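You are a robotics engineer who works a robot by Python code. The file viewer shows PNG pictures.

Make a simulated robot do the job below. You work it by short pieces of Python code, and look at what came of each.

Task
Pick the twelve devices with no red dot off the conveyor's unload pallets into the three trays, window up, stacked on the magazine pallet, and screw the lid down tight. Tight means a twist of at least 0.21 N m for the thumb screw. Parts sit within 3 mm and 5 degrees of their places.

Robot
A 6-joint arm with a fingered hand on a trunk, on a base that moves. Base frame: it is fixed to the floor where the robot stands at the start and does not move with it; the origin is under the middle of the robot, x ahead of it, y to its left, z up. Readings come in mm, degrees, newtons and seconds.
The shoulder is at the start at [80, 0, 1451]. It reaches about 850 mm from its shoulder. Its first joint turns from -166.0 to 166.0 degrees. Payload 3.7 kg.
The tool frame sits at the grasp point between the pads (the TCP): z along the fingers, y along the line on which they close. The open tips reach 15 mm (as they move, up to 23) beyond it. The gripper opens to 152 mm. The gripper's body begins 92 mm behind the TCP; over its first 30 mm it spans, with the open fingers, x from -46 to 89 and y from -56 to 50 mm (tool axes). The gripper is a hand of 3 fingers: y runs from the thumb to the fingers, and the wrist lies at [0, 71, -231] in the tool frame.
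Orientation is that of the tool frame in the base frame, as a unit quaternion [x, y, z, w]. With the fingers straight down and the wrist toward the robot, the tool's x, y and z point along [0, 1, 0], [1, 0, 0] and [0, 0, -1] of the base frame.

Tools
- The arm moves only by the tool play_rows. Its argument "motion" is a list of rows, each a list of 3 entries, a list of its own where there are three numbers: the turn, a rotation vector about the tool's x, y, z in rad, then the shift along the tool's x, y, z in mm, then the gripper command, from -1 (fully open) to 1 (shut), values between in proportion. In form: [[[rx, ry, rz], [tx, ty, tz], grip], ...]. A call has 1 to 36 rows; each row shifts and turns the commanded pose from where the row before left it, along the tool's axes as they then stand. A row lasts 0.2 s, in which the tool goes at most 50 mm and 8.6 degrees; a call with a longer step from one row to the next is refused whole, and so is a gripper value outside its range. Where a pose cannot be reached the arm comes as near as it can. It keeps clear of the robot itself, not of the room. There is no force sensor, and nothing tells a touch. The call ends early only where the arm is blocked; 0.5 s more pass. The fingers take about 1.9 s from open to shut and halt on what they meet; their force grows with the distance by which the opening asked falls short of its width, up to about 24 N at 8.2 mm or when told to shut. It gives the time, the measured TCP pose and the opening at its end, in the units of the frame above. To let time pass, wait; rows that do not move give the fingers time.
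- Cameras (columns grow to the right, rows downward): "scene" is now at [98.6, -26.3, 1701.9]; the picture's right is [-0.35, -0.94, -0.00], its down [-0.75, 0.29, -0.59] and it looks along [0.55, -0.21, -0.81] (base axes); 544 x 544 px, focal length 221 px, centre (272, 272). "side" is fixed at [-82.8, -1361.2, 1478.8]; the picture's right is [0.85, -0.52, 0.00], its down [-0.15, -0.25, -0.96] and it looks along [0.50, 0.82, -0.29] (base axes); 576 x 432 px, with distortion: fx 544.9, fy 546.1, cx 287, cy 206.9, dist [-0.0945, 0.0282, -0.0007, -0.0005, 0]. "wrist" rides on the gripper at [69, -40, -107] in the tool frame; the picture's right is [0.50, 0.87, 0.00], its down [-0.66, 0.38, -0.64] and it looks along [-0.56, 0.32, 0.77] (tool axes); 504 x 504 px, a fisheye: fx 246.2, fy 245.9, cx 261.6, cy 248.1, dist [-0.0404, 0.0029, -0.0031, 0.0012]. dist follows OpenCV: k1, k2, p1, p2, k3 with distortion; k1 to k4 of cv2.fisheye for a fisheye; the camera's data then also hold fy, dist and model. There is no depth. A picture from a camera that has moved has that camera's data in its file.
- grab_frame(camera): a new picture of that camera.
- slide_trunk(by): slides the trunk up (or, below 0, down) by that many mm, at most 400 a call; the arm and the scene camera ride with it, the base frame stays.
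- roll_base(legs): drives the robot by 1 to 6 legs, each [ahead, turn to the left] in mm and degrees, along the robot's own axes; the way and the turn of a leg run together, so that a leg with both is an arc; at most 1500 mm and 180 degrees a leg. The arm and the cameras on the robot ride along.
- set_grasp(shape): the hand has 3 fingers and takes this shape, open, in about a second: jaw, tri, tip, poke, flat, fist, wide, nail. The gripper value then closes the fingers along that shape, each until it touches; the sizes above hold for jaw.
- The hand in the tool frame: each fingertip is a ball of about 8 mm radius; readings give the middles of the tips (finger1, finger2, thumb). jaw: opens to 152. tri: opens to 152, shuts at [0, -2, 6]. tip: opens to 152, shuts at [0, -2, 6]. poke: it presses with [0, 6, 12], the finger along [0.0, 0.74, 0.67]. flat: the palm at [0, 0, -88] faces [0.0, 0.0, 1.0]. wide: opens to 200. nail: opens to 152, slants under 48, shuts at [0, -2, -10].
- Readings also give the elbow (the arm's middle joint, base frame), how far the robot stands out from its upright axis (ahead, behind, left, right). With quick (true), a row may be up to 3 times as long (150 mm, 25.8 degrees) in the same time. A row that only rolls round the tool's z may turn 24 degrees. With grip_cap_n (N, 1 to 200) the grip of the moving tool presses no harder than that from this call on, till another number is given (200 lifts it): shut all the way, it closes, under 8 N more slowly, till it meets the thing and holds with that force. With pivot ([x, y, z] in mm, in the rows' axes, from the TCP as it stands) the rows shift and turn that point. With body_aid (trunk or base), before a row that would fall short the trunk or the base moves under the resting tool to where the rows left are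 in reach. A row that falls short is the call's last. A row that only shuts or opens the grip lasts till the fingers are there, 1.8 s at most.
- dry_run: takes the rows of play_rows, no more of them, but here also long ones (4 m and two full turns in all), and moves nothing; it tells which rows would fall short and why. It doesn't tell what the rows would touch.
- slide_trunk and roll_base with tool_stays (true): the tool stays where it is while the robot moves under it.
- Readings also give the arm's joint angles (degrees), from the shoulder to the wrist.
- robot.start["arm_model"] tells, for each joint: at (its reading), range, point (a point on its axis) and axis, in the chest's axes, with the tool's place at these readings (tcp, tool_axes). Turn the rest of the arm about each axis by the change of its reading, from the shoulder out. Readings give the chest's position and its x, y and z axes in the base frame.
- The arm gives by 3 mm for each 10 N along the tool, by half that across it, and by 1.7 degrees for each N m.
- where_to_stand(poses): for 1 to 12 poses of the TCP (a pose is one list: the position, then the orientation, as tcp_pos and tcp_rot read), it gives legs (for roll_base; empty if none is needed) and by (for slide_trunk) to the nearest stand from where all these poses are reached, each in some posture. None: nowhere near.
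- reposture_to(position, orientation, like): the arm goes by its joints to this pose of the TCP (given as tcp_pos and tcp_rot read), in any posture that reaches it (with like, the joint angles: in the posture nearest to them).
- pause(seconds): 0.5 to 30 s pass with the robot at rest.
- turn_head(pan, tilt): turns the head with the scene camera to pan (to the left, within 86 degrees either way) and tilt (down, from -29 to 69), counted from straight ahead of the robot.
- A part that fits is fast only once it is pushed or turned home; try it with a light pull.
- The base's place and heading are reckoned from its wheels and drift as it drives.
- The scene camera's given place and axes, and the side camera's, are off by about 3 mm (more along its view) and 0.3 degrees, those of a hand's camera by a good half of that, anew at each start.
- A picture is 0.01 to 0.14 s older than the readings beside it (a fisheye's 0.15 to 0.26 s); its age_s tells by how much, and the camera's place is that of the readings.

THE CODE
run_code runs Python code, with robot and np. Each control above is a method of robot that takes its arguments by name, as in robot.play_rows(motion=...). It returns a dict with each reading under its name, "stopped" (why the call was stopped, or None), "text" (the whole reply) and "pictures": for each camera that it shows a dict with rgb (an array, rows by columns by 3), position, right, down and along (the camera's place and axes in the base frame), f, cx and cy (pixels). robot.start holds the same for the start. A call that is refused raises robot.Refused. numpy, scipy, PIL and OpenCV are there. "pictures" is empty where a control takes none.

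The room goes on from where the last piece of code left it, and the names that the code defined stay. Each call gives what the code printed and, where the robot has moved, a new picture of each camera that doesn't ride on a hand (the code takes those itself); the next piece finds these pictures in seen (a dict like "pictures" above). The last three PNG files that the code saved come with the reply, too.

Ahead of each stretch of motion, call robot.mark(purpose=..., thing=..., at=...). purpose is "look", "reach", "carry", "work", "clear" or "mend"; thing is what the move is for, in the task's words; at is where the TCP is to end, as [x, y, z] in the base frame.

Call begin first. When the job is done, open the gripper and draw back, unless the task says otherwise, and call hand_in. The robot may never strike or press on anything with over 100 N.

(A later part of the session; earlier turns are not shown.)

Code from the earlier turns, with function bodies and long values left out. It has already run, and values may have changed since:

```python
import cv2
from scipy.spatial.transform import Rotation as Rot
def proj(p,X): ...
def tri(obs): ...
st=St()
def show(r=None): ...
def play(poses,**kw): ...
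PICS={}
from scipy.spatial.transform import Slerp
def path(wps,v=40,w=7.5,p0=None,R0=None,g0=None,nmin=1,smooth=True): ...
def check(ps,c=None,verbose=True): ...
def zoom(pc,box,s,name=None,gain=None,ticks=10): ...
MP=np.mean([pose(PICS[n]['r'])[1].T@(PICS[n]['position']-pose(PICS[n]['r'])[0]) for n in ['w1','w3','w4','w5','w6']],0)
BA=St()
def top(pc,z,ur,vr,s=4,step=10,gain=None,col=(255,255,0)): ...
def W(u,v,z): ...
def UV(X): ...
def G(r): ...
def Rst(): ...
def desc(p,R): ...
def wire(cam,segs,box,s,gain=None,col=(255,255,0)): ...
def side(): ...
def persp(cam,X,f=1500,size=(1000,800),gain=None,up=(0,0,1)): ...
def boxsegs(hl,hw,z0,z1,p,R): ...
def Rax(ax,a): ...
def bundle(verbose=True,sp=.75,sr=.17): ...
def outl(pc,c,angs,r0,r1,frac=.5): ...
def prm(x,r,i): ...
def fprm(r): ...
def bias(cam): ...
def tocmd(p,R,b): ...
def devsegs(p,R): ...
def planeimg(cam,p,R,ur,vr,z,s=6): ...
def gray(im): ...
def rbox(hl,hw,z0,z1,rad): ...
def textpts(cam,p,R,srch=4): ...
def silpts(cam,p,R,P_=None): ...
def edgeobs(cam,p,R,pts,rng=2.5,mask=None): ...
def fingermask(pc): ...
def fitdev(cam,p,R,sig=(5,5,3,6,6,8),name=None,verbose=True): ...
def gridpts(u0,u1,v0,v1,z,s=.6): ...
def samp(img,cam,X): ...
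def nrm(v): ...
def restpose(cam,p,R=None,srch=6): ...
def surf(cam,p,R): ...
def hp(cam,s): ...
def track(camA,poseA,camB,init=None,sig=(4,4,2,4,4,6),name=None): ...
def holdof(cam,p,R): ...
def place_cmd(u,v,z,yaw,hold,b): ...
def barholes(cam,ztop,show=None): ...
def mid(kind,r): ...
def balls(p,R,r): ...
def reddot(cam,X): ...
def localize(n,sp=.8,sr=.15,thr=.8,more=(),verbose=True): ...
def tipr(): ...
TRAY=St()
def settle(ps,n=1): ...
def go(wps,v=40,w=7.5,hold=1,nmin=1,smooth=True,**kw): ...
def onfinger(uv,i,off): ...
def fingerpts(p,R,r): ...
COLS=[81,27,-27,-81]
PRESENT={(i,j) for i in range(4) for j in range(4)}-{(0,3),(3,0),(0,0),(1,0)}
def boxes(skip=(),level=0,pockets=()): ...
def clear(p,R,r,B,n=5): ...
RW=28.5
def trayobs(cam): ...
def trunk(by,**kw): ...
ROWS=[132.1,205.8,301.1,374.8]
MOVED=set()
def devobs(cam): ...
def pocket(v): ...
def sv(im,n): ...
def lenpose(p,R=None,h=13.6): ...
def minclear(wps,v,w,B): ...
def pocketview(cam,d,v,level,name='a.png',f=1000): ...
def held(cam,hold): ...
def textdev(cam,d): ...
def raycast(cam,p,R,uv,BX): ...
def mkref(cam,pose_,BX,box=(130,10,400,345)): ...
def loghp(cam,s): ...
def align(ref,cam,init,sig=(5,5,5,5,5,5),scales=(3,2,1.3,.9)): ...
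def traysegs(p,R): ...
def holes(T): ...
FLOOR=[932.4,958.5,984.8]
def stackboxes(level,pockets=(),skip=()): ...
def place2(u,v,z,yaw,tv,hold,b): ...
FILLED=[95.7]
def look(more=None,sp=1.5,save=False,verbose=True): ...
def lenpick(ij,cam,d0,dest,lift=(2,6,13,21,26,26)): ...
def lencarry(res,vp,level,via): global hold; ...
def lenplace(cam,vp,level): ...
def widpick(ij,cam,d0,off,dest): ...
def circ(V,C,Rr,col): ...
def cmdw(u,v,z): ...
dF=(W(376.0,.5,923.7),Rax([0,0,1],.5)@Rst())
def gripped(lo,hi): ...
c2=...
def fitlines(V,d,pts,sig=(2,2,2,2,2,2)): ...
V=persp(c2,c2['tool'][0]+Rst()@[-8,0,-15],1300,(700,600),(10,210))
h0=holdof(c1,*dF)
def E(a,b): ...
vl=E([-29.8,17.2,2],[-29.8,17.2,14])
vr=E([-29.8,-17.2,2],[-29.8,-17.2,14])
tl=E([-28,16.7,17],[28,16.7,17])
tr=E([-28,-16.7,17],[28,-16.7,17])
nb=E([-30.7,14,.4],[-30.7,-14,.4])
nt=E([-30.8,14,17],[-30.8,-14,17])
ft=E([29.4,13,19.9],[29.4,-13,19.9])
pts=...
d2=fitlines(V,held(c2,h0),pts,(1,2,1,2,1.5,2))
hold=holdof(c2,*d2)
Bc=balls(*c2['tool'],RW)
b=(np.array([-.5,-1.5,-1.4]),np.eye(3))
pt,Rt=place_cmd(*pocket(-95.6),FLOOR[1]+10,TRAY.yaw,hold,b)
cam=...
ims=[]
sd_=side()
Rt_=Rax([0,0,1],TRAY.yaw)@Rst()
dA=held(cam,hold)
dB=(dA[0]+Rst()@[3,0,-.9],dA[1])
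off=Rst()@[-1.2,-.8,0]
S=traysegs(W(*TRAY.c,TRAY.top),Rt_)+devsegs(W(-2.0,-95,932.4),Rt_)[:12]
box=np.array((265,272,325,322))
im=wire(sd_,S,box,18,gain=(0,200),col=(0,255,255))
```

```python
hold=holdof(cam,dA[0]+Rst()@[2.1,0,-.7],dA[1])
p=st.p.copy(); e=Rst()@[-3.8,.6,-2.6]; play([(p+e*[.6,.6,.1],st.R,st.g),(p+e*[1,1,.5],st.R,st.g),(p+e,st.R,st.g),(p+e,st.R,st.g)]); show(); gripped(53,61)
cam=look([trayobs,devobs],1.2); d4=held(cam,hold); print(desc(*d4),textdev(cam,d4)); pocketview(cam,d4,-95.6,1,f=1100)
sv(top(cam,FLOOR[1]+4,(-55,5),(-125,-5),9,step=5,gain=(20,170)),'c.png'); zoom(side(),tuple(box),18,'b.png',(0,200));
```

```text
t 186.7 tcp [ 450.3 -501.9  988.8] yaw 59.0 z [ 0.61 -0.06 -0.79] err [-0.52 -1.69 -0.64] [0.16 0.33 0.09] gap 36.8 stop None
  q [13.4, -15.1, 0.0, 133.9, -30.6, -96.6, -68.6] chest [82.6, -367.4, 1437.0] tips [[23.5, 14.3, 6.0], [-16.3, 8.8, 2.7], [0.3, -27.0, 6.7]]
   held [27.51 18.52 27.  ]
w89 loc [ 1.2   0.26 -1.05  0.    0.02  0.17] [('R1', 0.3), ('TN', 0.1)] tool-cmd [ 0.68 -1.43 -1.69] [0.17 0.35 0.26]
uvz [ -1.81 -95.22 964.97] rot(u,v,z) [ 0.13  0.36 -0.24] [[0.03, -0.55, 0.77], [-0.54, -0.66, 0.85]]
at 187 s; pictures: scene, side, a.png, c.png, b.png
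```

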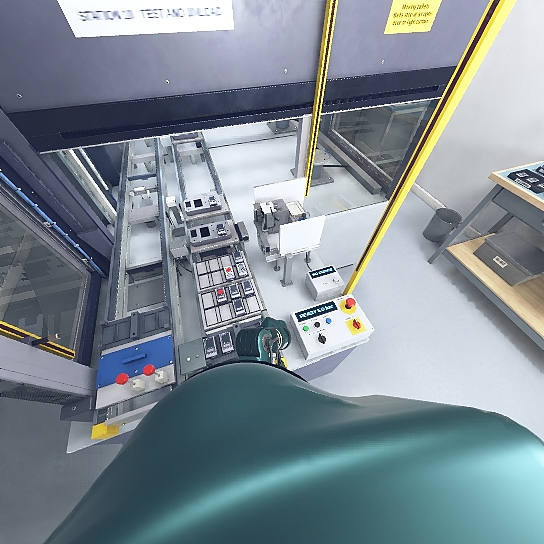

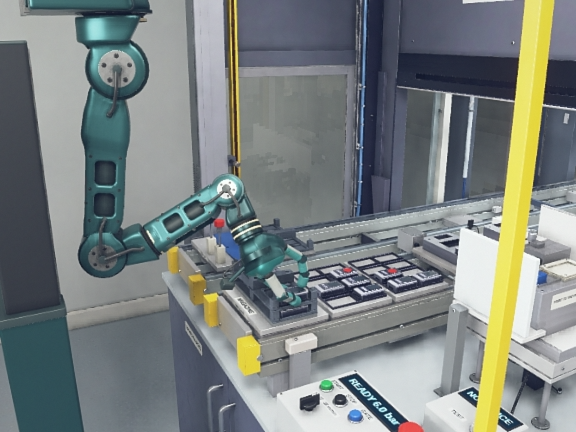

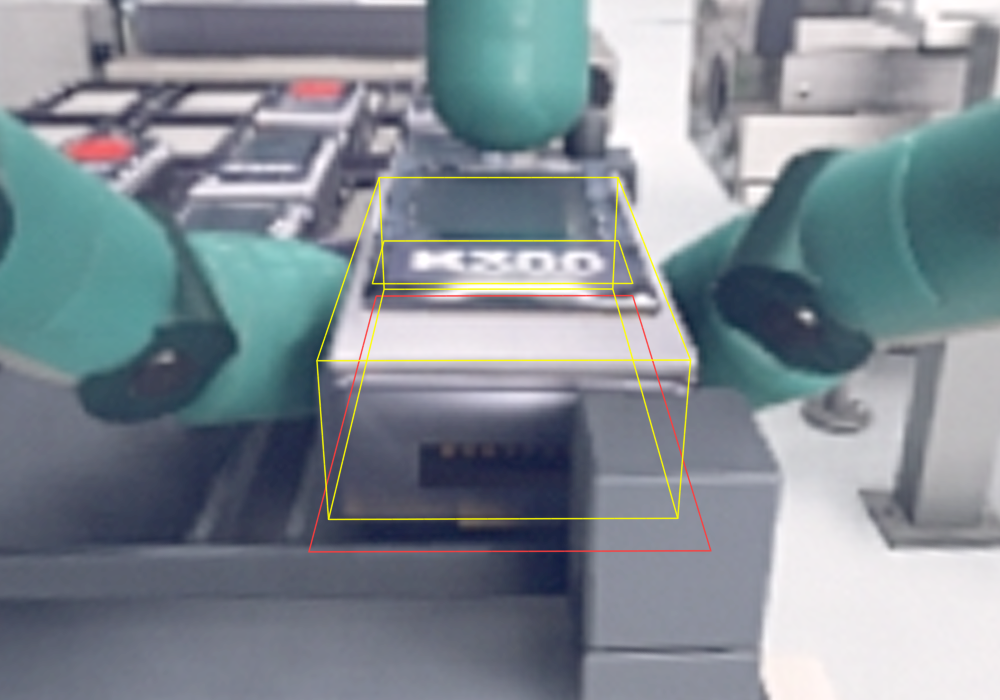

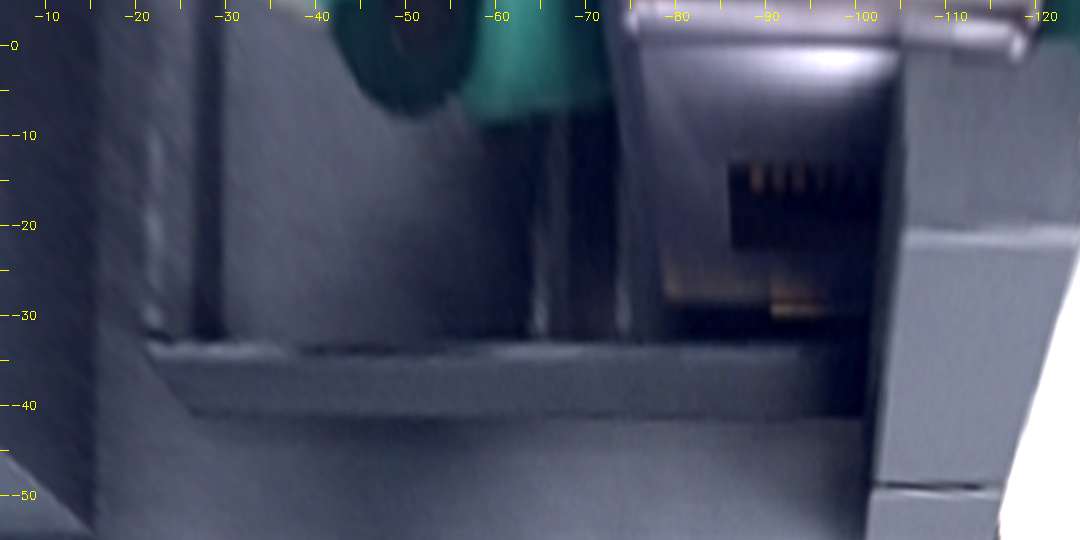

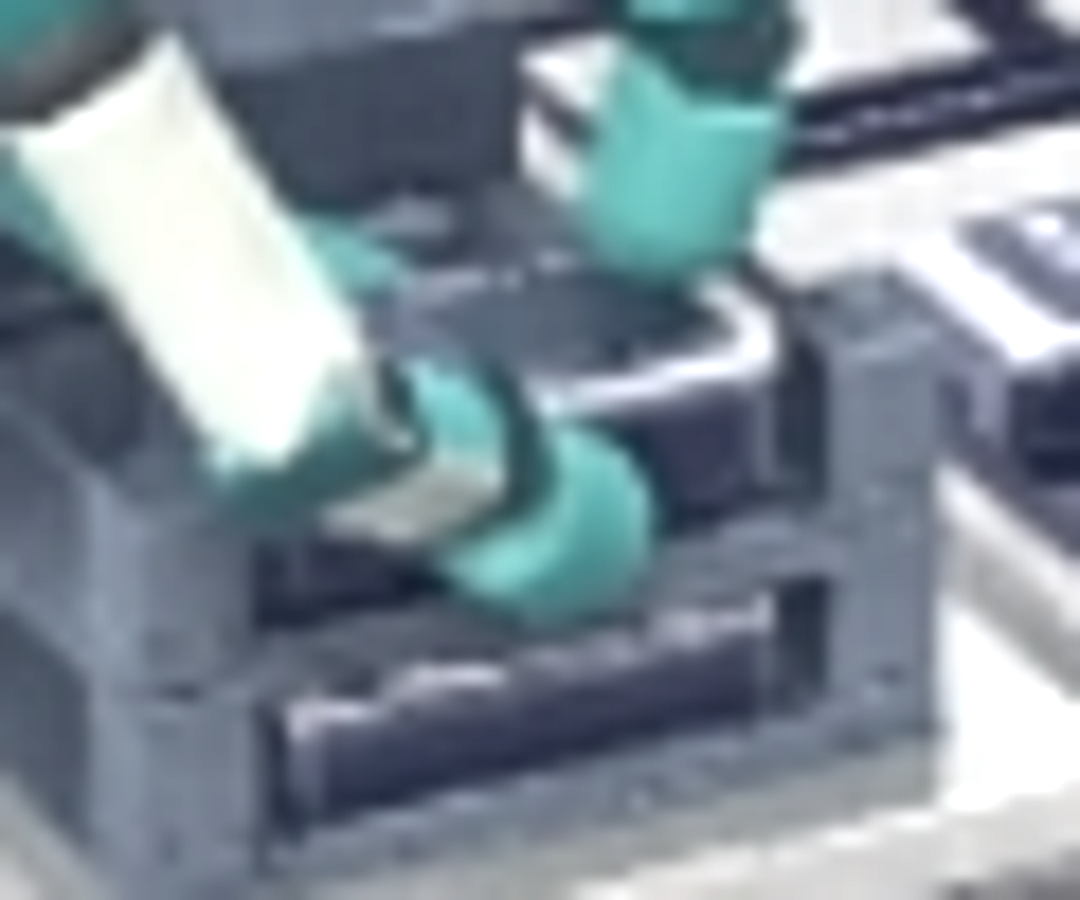

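```python
p=st.p+Rst()@[.2,.3,-1.0]; play([(p,st.R,st.g)]*2)
robot.mark(purpose='clear',thing='device with no red dot',at=(st.p+[0,0,30]).tolist())
play([(p,st.R,G(32.5))]*3); show(); tipr()
cam=look([trayobs,devobs],1.2); dr=(W(*pocket(-95.6),FLOOR[1]),Rt_); print(textdev(cam,dr)); pocketview(cam,dr,-95.6,1,f=1100); zoom(side(),tuple(box),18,'b.png',(0,200));
```

```text
t 188.8 tcp [ 449.8 -500.9  989.1] yaw 58.9 z [ 0.61 -0.07 -0.79] err [-1.25 -0.97  0.66] [ 0.17  0.19 -0.06] gap 49.0 stop None
  q [13.6, -15.1, 0.0, 133.9, -30.4, -96.5, -68.7] chest [81.5, -368.5, 1436.7] tips [[27.5, 16.9, 6.8], [-27.7, 15.8, 6.4], [0.0, -33.4, 5.2]]
   t 188.8 gap 49.0 r [32.28 31.89 33.4 ] z [6.8 6.4 5.2]
w90 loc [ 2.19 -0.63 -1.53 -0.03 -0.01  0.14] [('R1', 0.1), ('R2', 0.2), ('TN', 0.1)] tool-cmd [ 0.94 -1.6  -0.87] [0.14 0.19 0.08]
[[1.91, 0.55, 0.83], [1.89, 0.39, 0.89]]
at 189 s; pictures: scene, side, a.png, b.png
```

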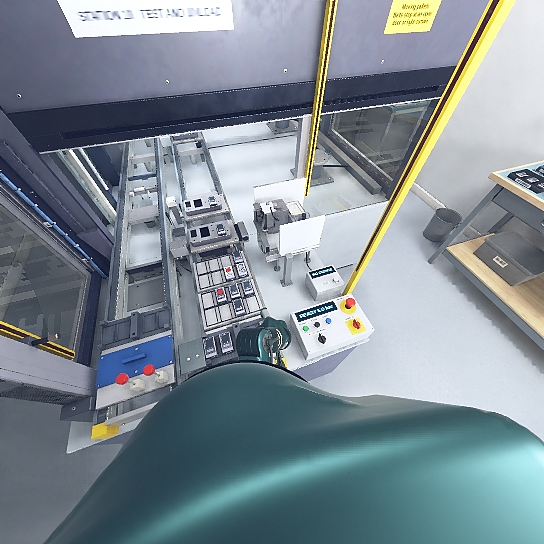

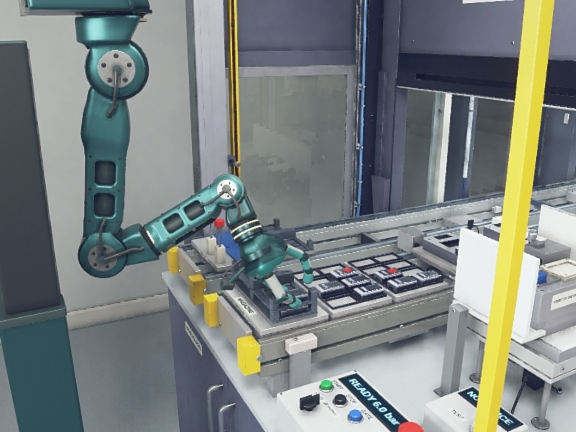

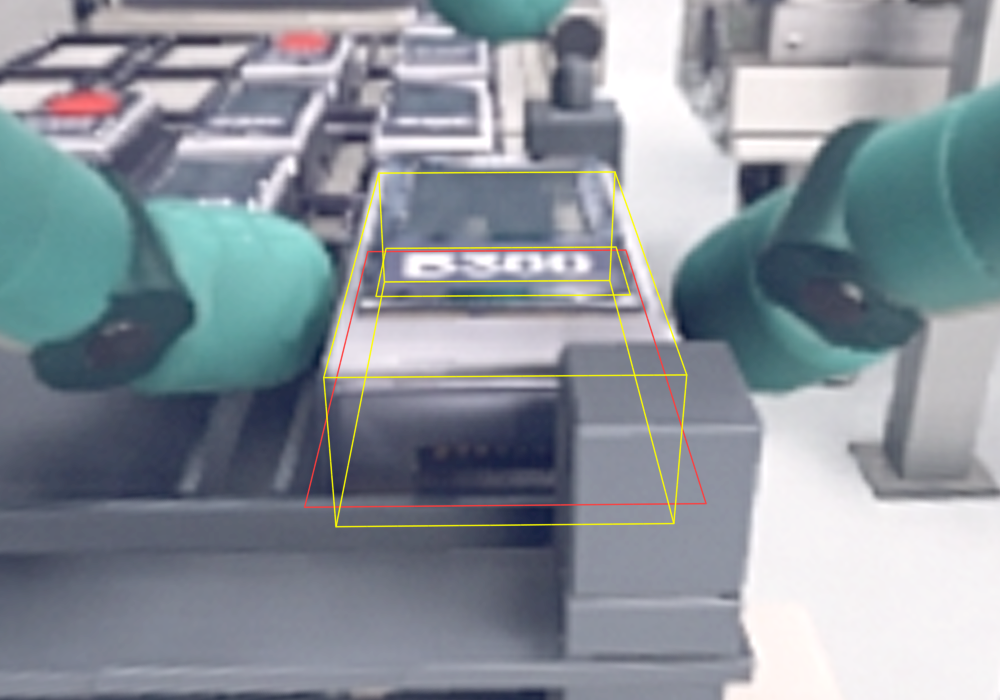

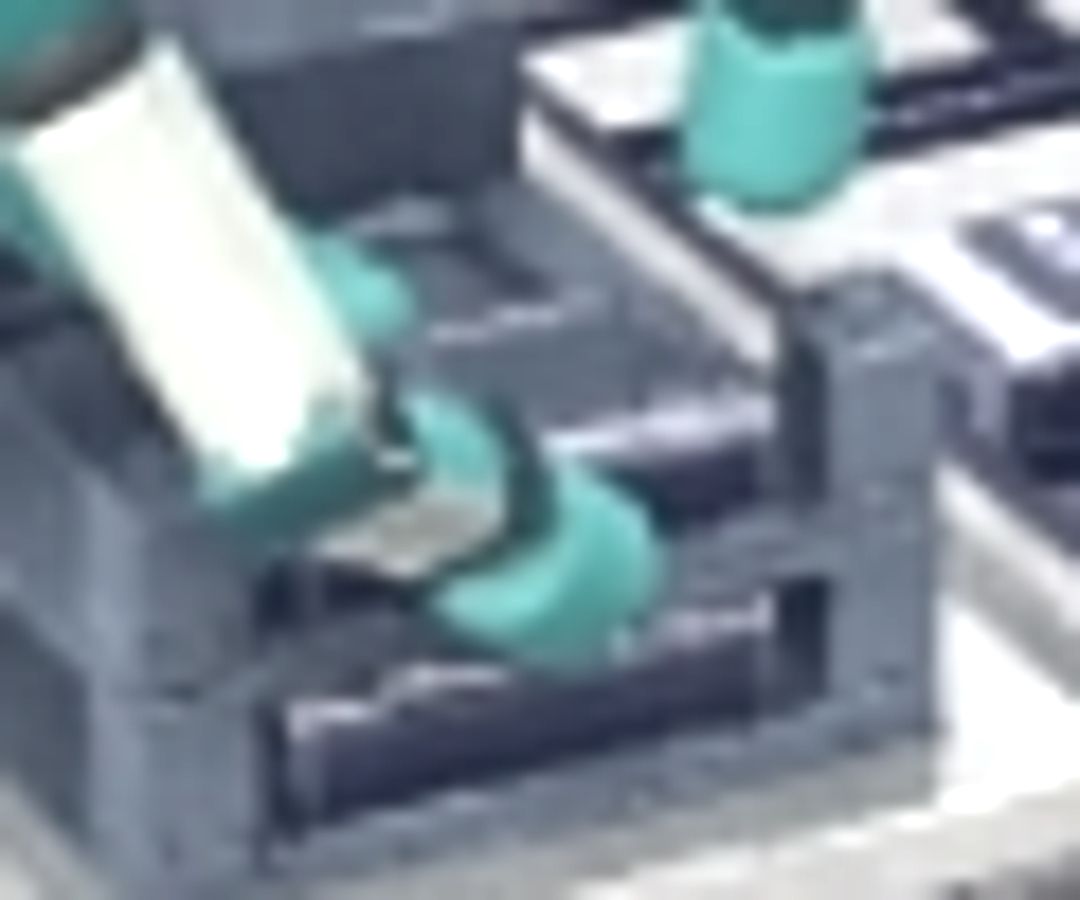

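```python
FILLED.append(-95.6)
sc=robot.grab_frame(camera='scene')['pictures']['scene']; sd_=side()
zoom(sc,(225,165,345,315),7,'a.png'); zoom(sd_,(420,200,576,400),6,'b.png');
```

```text
at 189 s; pictures: a.png, b.png
```

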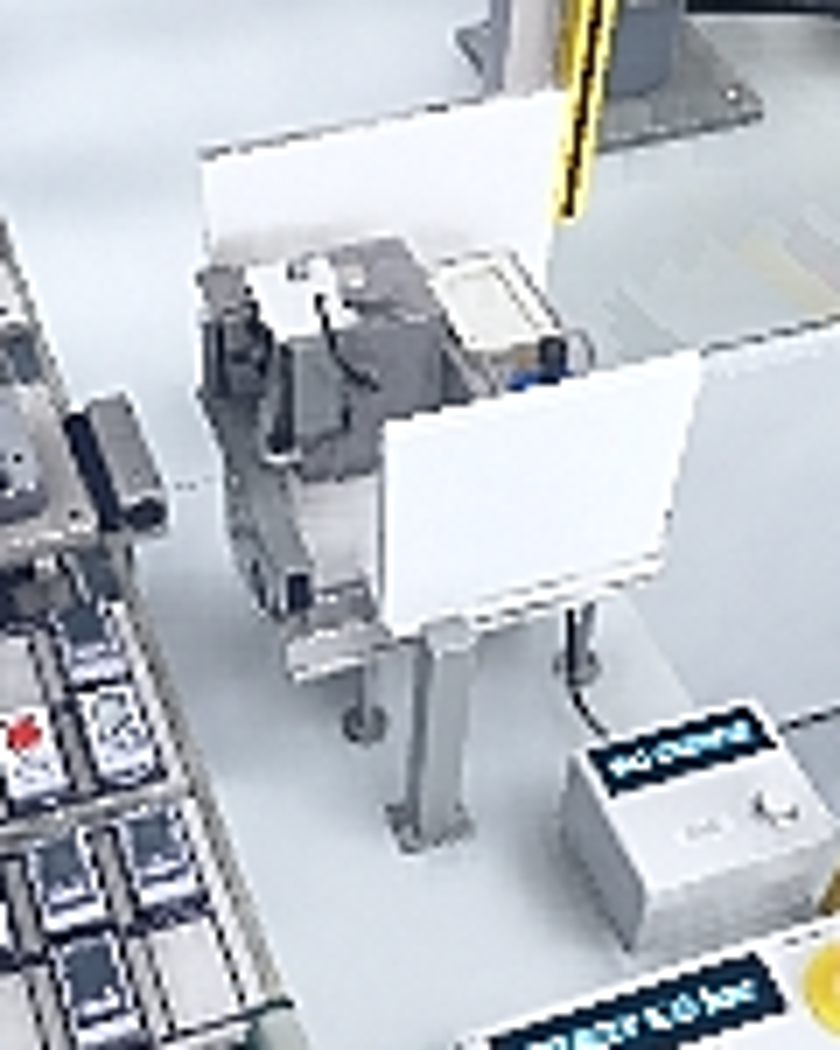

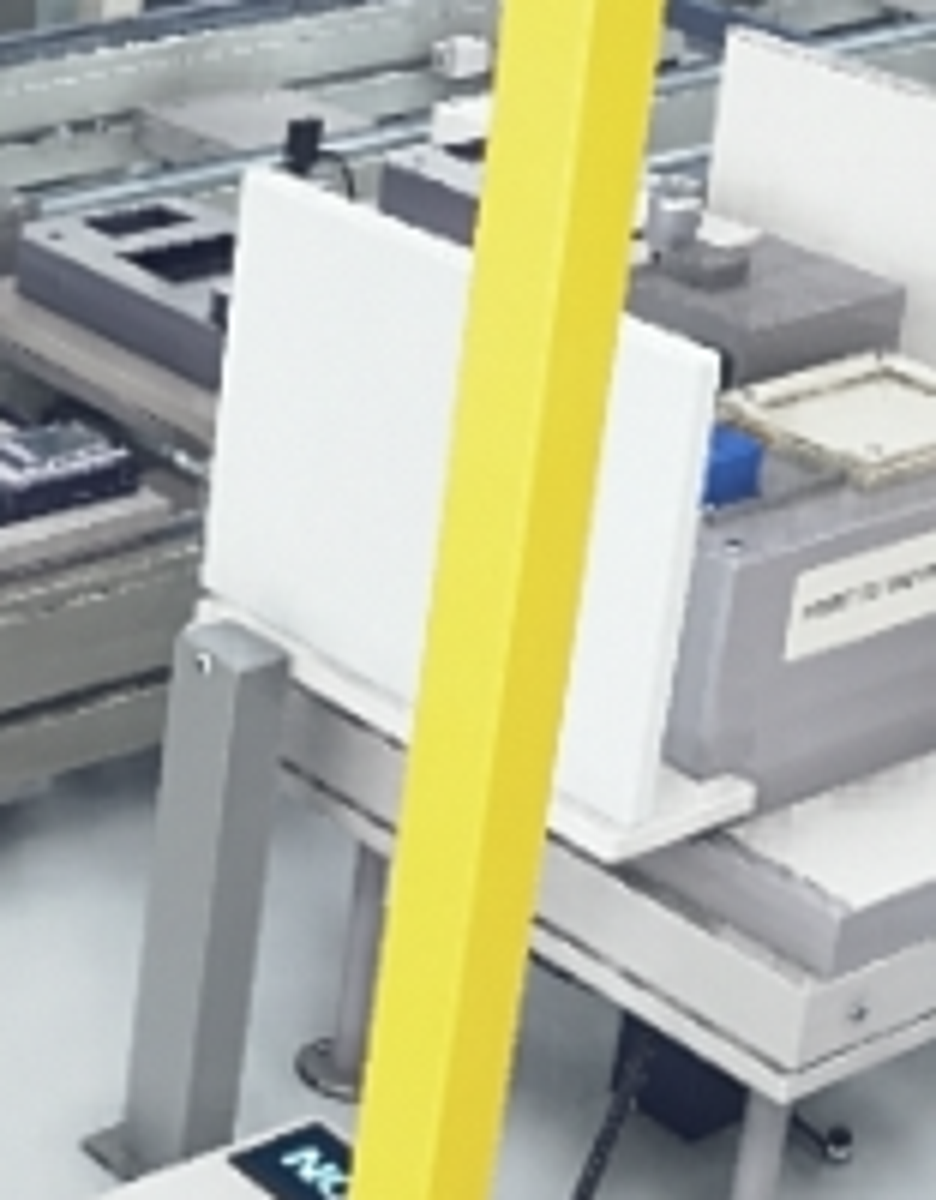

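```python
for a,b_ in (((385,425),(245,170)),((392,625),(205,585)),((700,352),(715,355)),((450,635),(235,640))):
    r=tri([(sc,(225+a[0]/7-.4,165+a[1]/7-.4)),(sd_,(420+b_[0]/6-.4,200+b_[1]/6-.4))]); print(UV(r[0]) if isinstance(r,tuple) else UV(r))
for ij in ((1,3),(2,3)):
    pg,R=lenpose(W(ROWS[ij[0]],COLS[ij[1]],918.7),h=14.1); print(ij,'camera',UV(pg+R@MP),'palm',UV(pg+R@[0,0,-115]),'wrist',UV(pg+R@[0,71,-231]),UV(pg+R@[0,0,-200]))
```

```text
[ 305.57 -250.97 1122.7 ]
[ 297.82 -257.29  971.36]
[ 307.33 -439.16 1122.59]
[ 281.66 -289.17  968.31]
(1, 3) camera [ 205.17 -181.   1015.09] palm [ 205.8  -112.05 1055.12] wrist [ 144.31 -128.9  1175.26] [ 205.8  -147.98 1132.16]
(2, 3) camera [ 300.47 -181.   1015.09] palm [ 301.1  -112.05 1055.12] wrist [ 239.61 -128.9  1175.26] [ 301.1  -147.98 1132.16]
at 189 s; pictures: none, as the robot has not moved
```

```python
pg,R=lenpose(W(ROWS[1],COLS[3],918.7),h=14.1); b=(np.array([1.5,-.6,-1.8]),np.eye(3))
p=st.p.copy(); Rm=Slerp([0,1],Rot.from_matrix([st.R,R])); hi=pg+[0,0,22]-b[0]
wps=[(p+[0,0,14],None,None),(p+Rst()@[14,3,40],Rm(.04).as_matrix(),None),(W(115,-75,1040),Rm(.55).as_matrix(),G(42)),(hi+Rst()@[-12,0,20],R,G(48.7)),(hi,R,G(48.7))]; v=[10,25,45,45,18]
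ps=path(wps,v,8); print([clear(p_,R_,[46-38*g_]*3,stackboxes(1,FILLED),1)[0][:3] for p_,R_,g_ in ps])
robot.mark(purpose='reach',thing='device with no red dot',at=pg.tolist())
go(wps,v,8); tipr(); cam=look(save=True)
d0=restpose(cam,W(ROWS[1],COLS[3],918.7)); print(UV(balls(*cam['tool'],44.5)))
```

```text
[(1.8, 'in-95.6', 2), (2.2, 'in-95.6', 2), (16.8, 'in-95.6', 2), (23.8, 'pin1', 2), (19.9, 'pin1', 2), (24.3, 'pin1', 2), (37.2, 'in-95.6', 0), (42.7, 'in-95.6', 0), (48.2, 'in-95.6', 0), (49.5, 'pin1', 0), (49.7, 'pin1', 0), (52.3, 'post1-1', 0), (49.9, 'win13', 2), (37.8, 'win13', 2), (25.6, 'win13', 2), (15.8, 'win13', 2), (11.8, 'win13', 2)]
rows 18 maxerr 0.0 qmin [  13.  -15.    0.   78.  -31. -103. -159.] qmax [ 20.  29.   0. 138.  12. -75. -68.] lowest elbow [ 164. -374. 1094.]
t 192.6 tcp [ 652.2 -488.8  971.4] yaw 147.4 z [ 0.03  0.43 -0.9 ] err [-0.27 -2.4  -3.3 ] [0.34 0.22 0.11] gap 80.2 stop None
  q [19.0, 29.3, 0.0, 77.2, 12.0, -74.9, -159.6] chest [82.0, -368.0, 1436.6] tips [[41.8, 23.7, 6.2], [-41.9, 25.0, 6.2], [0.2, -48.4, 6.1]]
   t 192.6 gap 80.2 r [48.05 48.79 48.4 ] z [6.2 6.2 6.1]
w91 loc [ 0.62  0.86 -0.59  0.04  0.01  0.11] [('R1', 0.2), ('13', 0.1), ('13', 0.1), ('23', 0.0), ('23', 0.0)] tool-cmd [ 0.35 -1.54 -3.89] [0.38 0.23 0.22]
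rest uvz [205.79 -81.11 918.7 ] rot(u,v,z) [ 0.    0.   -0.11] ncc 0.94 seen 1.00
[[163.94 -82.08 952.79]
 [204.62 -18.08 982.86]
 [245.52 -81.77 952.41]]
at 193 s; pictures: scene, side, w91.png
```

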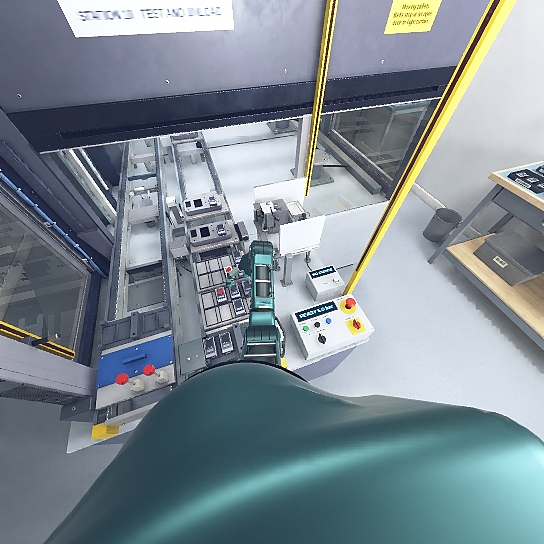

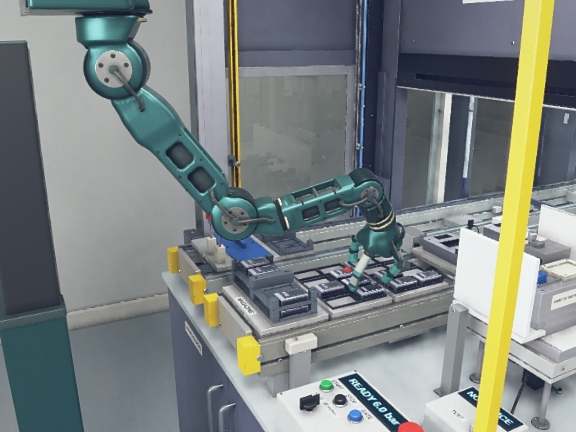

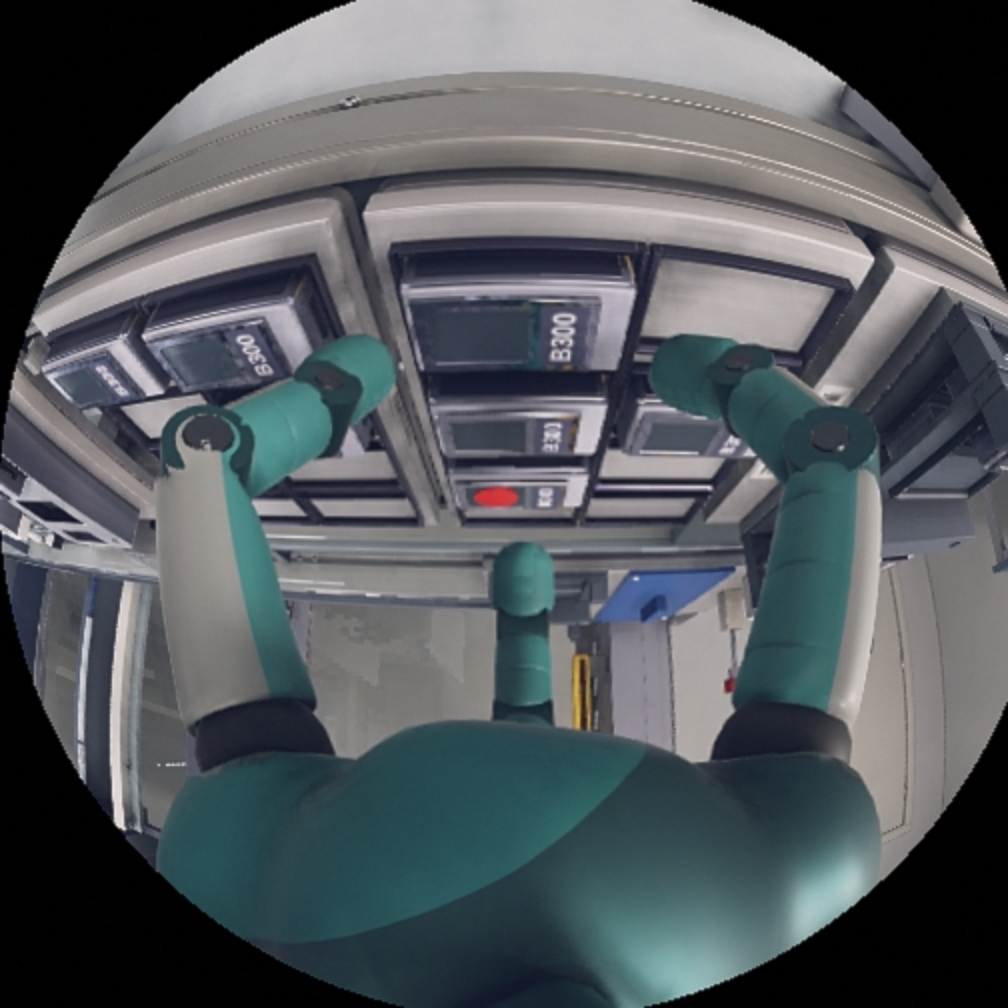

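```python
def lenpick(ij,cam,d0,dest,h=13.7,lift=(2,6,13,21,26,26)):
    b=bias(cam); pg,R=lenpose(d0[0],h=h); pt,Rt=tocmd(pg,R,b); pt=pt+Rst()@[0,.2,0]
    ps=[(pt+[0,0,d],Rt,st.g) for d in (13,7.5,3,1,0,0)]; check(ps); play(ps); show()
    cam=look(); d0=restpose(cam,d0[0]); Bc=UV(balls(*cam['tool'],44.5)); e=UV(d0[0])+[0,0,h]-(Bc[0]+Bc[2])/2; print('balls',Bc[[0,2]],'e',e)
    if np.abs(e).max()>2.5: return None
    p=st.p+Rst()@e; play([(p,st.R,G(33))]*3,grip_cap_n=6); tipr()
    MOVED.add(ij); c1=look(); d1=track(cam,d0,c1,init=d0,sig=(1.5,2,1,2,2,2))
    if not gripped(83,91): return None
    PRESENT.discard(ij); robot.mark(purpose='carry',thing='device with no red dot',at=dest.tolist())
    p=st.p.copy(); ps=[(p+[0,0,d],st.R,st.g) for d in lift]; check(ps); play(ps); gripped(83,91); c2=look()
    d2=track(c1,d1,c2,sig=(1.5,2,1.5,3,3,3),name='a.png'); print(textdev(c2,d2)); return c2,d2
res=lenpick((1,3),cam,d0,lenpose(W(*pocket(-43.6),FLOOR[1]))[0])
```

```text
rows 6 maxerr 0.0 qmin [  18.   29.    0.   74.   11.  -73. -160.] qmax [  18.   29.    0.   77.   11.  -71. -159.] lowest elbow [ 342. -445. 1154.]
t 193.9 tcp [ 652.3 -486.1  950.4] yaw 147.1 z [ 0.04  0.41 -0.91] err [-1.31 -0.73 -3.98] [-0.09  0.06  0.17] gap 80.8 stop None
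  q [18.6, 28.5, 0.0, 74.1, 11.5, -70.6, -160.2] chest [81.7, -367.6, 1436.0] tips [[42.5, 25.1, 5.6], [-41.9, 25.0, 6.2], [0.2, -48.4, 6.1]]
w92 loc [ 2.14 -0.32  0.12  0.1  -0.03  0.32] [('R1', 0.5), ('13', 0.1), ('13', 0.1)] tool-cmd [ 0.83 -1.06 -3.86] [0.   0.03 0.48]
rest uvz [205.77 -81.04 918.7 ] rot(u,v,z) [ 0.    0.   -0.03] ncc 0.93 seen 1.00
balls [[165.59 -80.69 932.37]
 [247.17 -80.31 932.71]] e [-0.61 -0.54 -0.14]
   t 199.8 gap 67.5 r [48.1  32.99 42.41] z [5.9 4.1 6. ]
w93 loc [0. 0. 0. 0. 0. 0.] [] tool-cmd [-0.35 -1.45 -3.35] [-0.11  0.04  0.27]
held uvz [203.85 -81.29 920.94] rot(u,v,z) [-0.04 -1.18 -0.09] moved in hand [-2.19 -0.24  2.24 -0.04 -1.18 -0.06] ncc 0.91
   held [48.1  32.99 42.41]
rows 6 maxerr 0.0 qmin [  18.   29.    0.   75.   11.  -76. -160.] qmax [  18.   29.    0.   79.   11.  -71. -159.] lowest elbow [ 342. -445. 1153.]
   NOT HELD [44.02 32.99 38.8 ]
w94 loc [0. 0. 0. 0. 0. 0.] [] tool-cmd [-0.25 -0.65 -2.65] [-0.21 -0.02  0.25]
held uvz [204.21 -80.99 944.27] rot(u,v,z) [ -0.32 -13.46   0.02] moved in hand [ -2.44  -0.42  -3.76  -0.19 -12.22   0.14] ncc 0.53
[[-0.15, 0.12, 0.93], [0.1, 0.08, 0.93]]
at 201 s; pictures: scene, side, a.png
```

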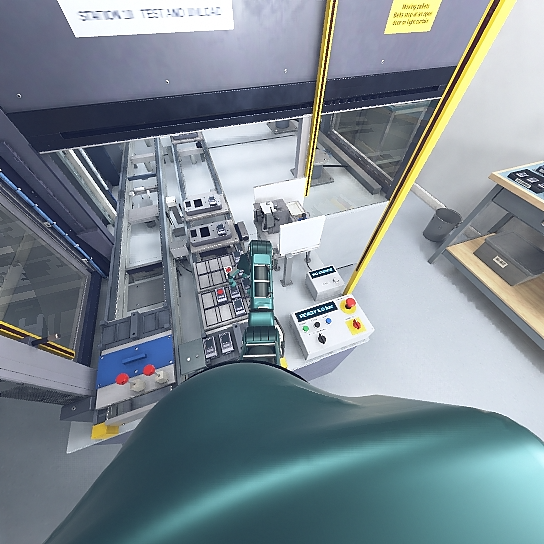

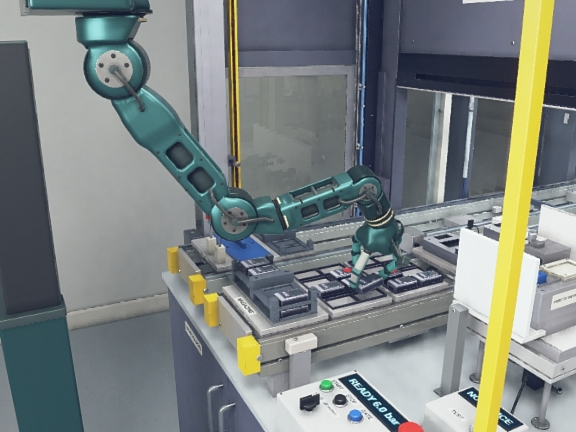

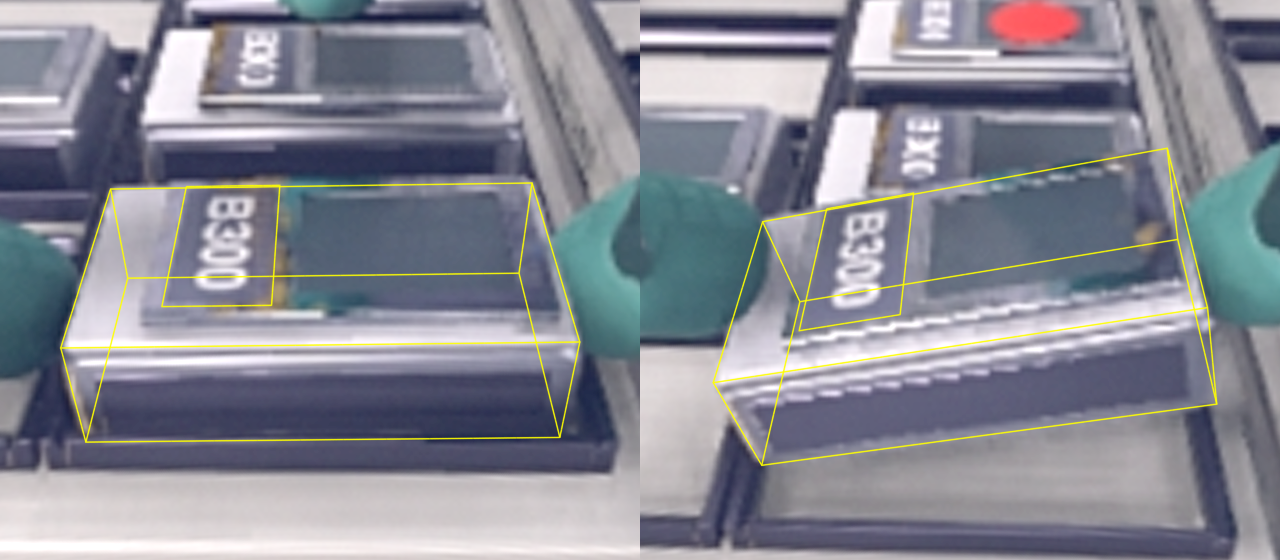

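```python
robot.mark(purpose='mend',thing='device with no red dot',at=(st.p-[0,0,24.5]).tolist())
p=st.p+Rst()@[-.6,0,0]; play([(p-[0,0,d],st.R,st.g) for d in (4,10,15.5,19,21.5)]+[(p-[0,0,23],st.R,G(44)),(p-[0,0,24],st.R,G(48.5)),(p-[0,0,24],st.R,G(48.5)),(p-[0,0,24],st.R,G(48.5))]); show(); tipr()
PRESENT.add((1,3)); cam=look(); d0=restpose(cam,W(ROWS[1],COLS[3],918.7)); print(UV(balls(*cam['tool'],44.5)))
V=persp(cam,d0[0]+[0,0,10],1100,(1100,600),(10,210)); sv(wire(V,devsegs(*d0),(0,0,1100,600),1),'a.png')
```

```text
t 203.7 tcp [ 651.6 -487.   953.6] yaw 147.2 z [ 0.04  0.41 -0.91] err [-0.76 -1.21 -2.65] [-0.11  0.04  0.27] gap 83.5 stop None
  q [18.7, 28.5, 0.0, 74.4, 11.6, -70.9, -160.3] chest [81.5, -367.6, 1436.0] tips [[45.9, 26.1, 6.2], [-41.3, 24.4, 6.7], [0.1, -49.1, 5.6]]
   t 203.7 gap 83.5 r [52.8  47.97 49.1 ] z [6.2 6.7 5.6]
w95 loc [0. 0. 0. 0. 0. 0.] [] tool-cmd [-0.76 -1.21 -2.65] [-0.11  0.04  0.27]
rest uvz [202.9  -77.47 918.7 ] rot(u,v,z) [ 0.    0.   -0.73] ncc 0.91 seen 1.00
[[162.74 -81.4  935.48]
 [203.36 -17.09 964.98]
 [244.32 -81.33 935.82]]
at 204 s; pictures: scene, side, a.png
```

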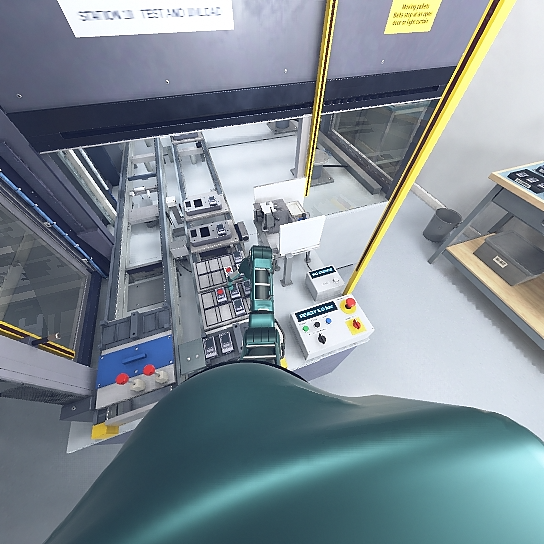

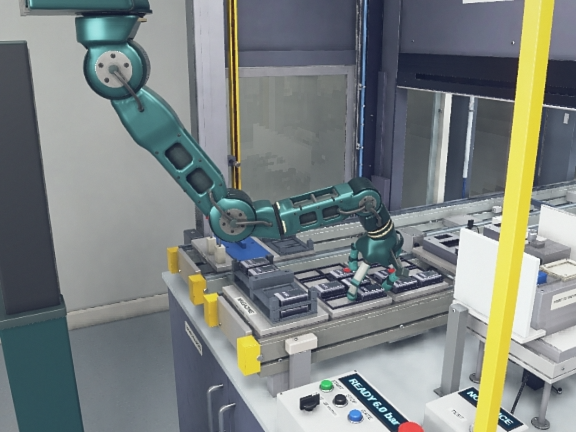

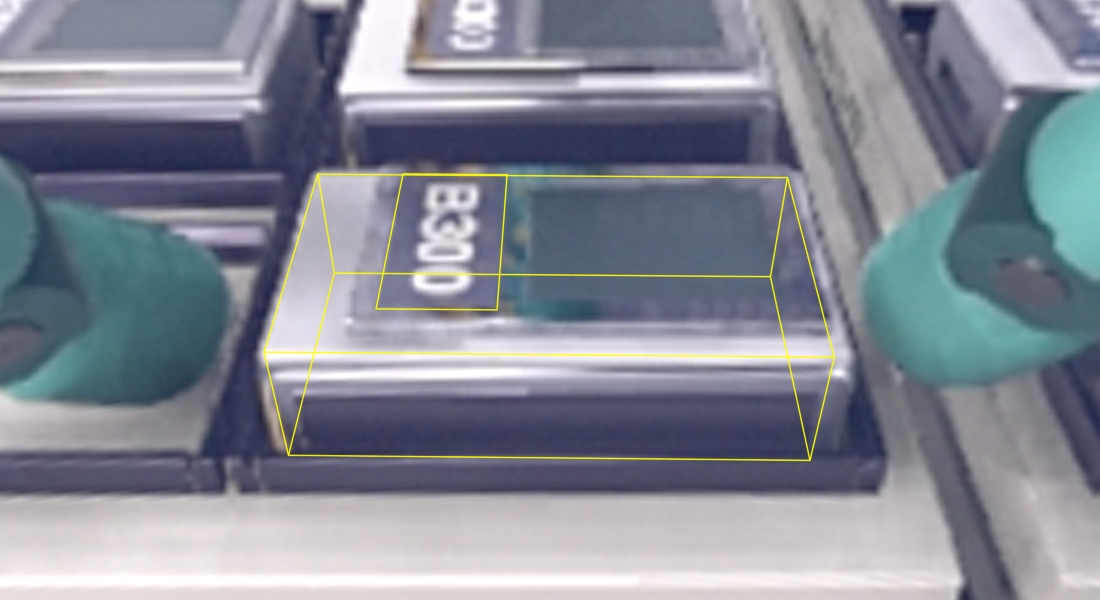

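```python
DB=[([-31.3,-17.3,0],[31.3,17.3,17.3]),([-21.3,-14.3,17.3],[29.4,14.3,19.9])]
def mkref2(cam,pose_,BX,box):
    U,V_=np.meshgrid(np.arange(box[0],box[2],.5),np.arange(box[1],box[3],.5)); uv=np.c_[U.ravel(),V_.ravel()].astype(float)
    with np.errstate(all='ignore'): X,ok=raycast(cam,*pose_,uv,BX)
    ok&=~fingermask(cam)[uv[:,1].astype(int),uv[:,0].astype(int)]
    return dict(cam=cam,pose=pose_,X=X[ok])
c42=BA.cam['w42']; RL42=mkref2(c42,(W(301.27,80.86,918.7),Rst()),DB,(190,150,340,260))
def relballs(c,d): Bc=balls(*c['tool'],44.5); return Rst().T@((Bc[0]+Bc[2])/2-d[0])
print('w42',relballs(c42,RL42['pose']))
for n,X in (('w65',(301.16,27.1,918.7)),('w92',(205.8,-81,918.7)),('w95',(203.4,-80,921))):
    c=BA.cam[n]; d=align(RL42,c,(W(*X),Rst()),sig=(3,3,3,.15,.15,1),scales=(1.5,1,.7)); print(n,relballs(c,d))
V=persp(cam,d[0]+[0,0,10],1100,(1100,600),(10,210)); sv(wire(V,devsegs(*d),(0,0,1100,600),1),'a.png')
sv(np.vstack([zoom(PICS[n],(170,160,350,250),6) for n in ('w42','w92','w95')]),'b.png')
```

```text
w42 [-0.6  -1.14 14.21]
align uvz [301.29  26.9  919.05] rot(u,v,z) [ 0.29 -0.24  0.09] dx [ 0.13 -0.2   0.35  0.29 -0.24  0.09] ncc 0.75 30063
w65 [ 1.08  1.03 13.48]
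align uvz [206.05 -81.12 918.97] rot(u,v,z) [ 0.43 -0.57 -0.2 ] dx [ 0.25 -0.12  0.27  0.43 -0.57 -0.2 ] ncc 0.67 30046
w92 [ 0.33  0.62 13.57]
align uvz [203.7  -81.08 922.02] rot(u,v,z) [ 0.97 -0.86 -0.98] dx [ 0.3  -1.08  1.02  0.97 -0.86 -0.98] ncc 0.69 30062
w95 [-0.17 -0.28 13.63]
at 204 s; pictures: a.png, b.png
```

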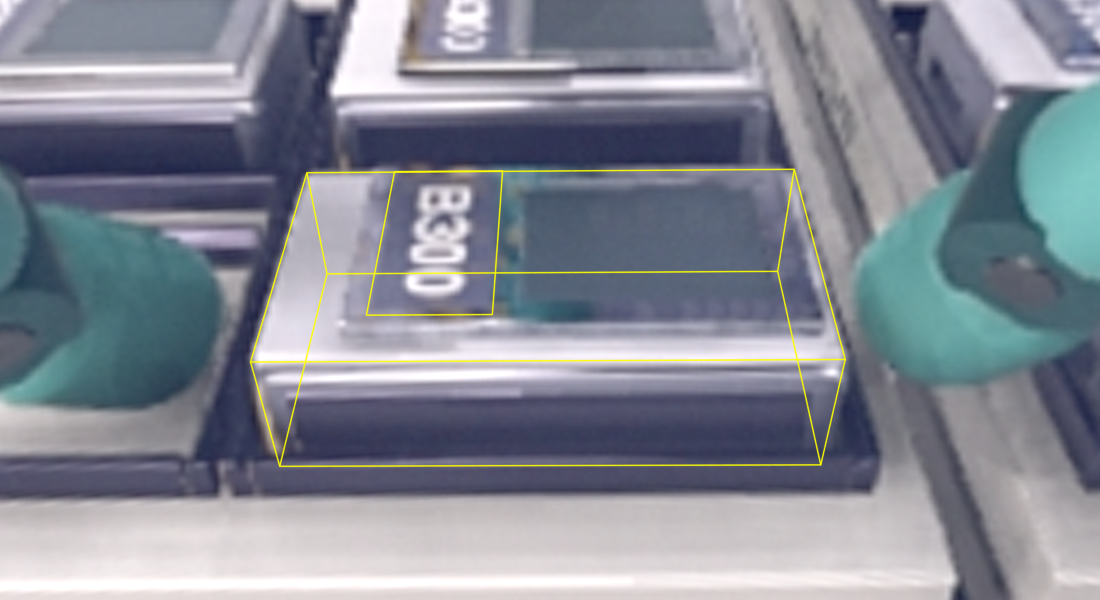

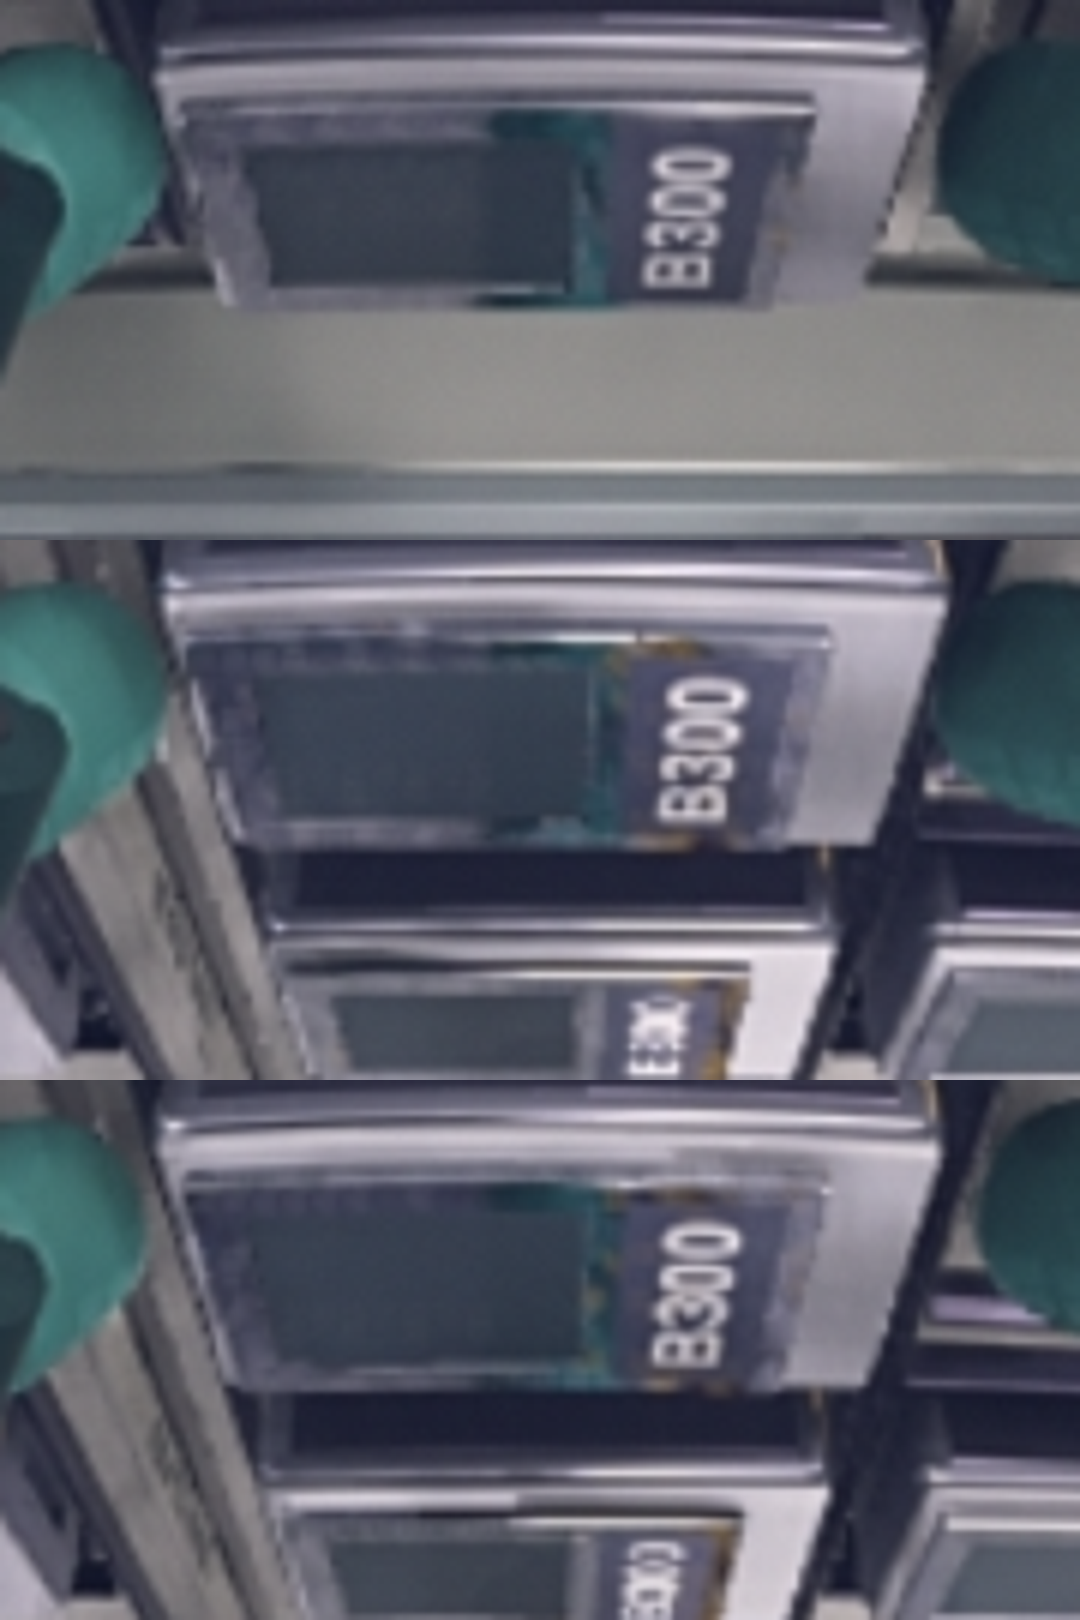

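```python
def rebal(c,X0,ref=None):
    d=align(RL42,c,(X0,Rst()),sig=(3,3,3,.15,.15,1),scales=(1.5,1,.7)); Bc=balls(*c['tool'],44.5); rel=(Bc[[0,2]]-d[0])@Rst(); print('   balls rel',rel.ravel()); return d,rel
d0,rel=rebal(cam,d[0]); c0_=cam
piv=balls(st.p,st.R,44.5)[0]; Q_=Rax([0,1,0],1.0); p=piv+Q_@(st.p-piv)+Rst()@[-.8,.3,2.0]; R=Q_@st.R
play([(p,R,st.g)]*2+[(p,R,G(33))]*3,grip_cap_n=6); show(); tipr()
c1=look(); d1,rel=rebal(c1,d0[0])
V=persp(c1,d1[0]+[0,0,10],1100,(1100,600),(10,210)); sv(np.vstack([V['rgb'],persp(BA.cam['w43'],W(301.9,81.5,929),1100,(1100,600),(10,210))['rgb']]),'a.png')
```

```text
align uvz [203.71 -81.08 922.02] rot(u,v,z) [ 0.97 -0.86 -0.98] dx [ 0.   -0.    0.    0.97 -0.86 -0.98] ncc 0.69 30062
   balls rel [-40.96  -0.32  13.46  40.62  -0.25  13.8 ]
t 205.5 tcp [ 650.1 -487.1  954.4] yaw 146.6 z [ 0.03  0.41 -0.91] err [-1.79 -1.65 -3.13] [-0.19  0.2  -0.26] gap 66.4 stop None
  q [18.4, 29.1, 0.0, 74.2, 10.6, -72.1, -159.3] chest [81.8, -367.7, 1436.0] tips [[36.2, 20.5, 5.5], [-27.1, 16.8, 3.3], [-0.2, -43.9, 6.3]]
   t 205.5 gap 66.4 r [41.6  31.88 43.9 ] z [5.5 3.3 6.3]
w96 loc [0. 0. 0. 0. 0. 0.] [] tool-cmd [-1.79 -1.65 -3.13] [-0.19  0.2  -0.26]
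align uvz [201.83 -80.96 920.7 ] rot(u,v,z) [ 0.12 -0.59 -0.7 ] dx [-1.87  0.12 -1.32  0.12 -0.59 -0.7 ] ncc 0.71 29436
   balls rel [-41.09  -0.32  16.44  40.47  -1.02  15.12]
at 206 s; pictures: scene, side, a.png
```

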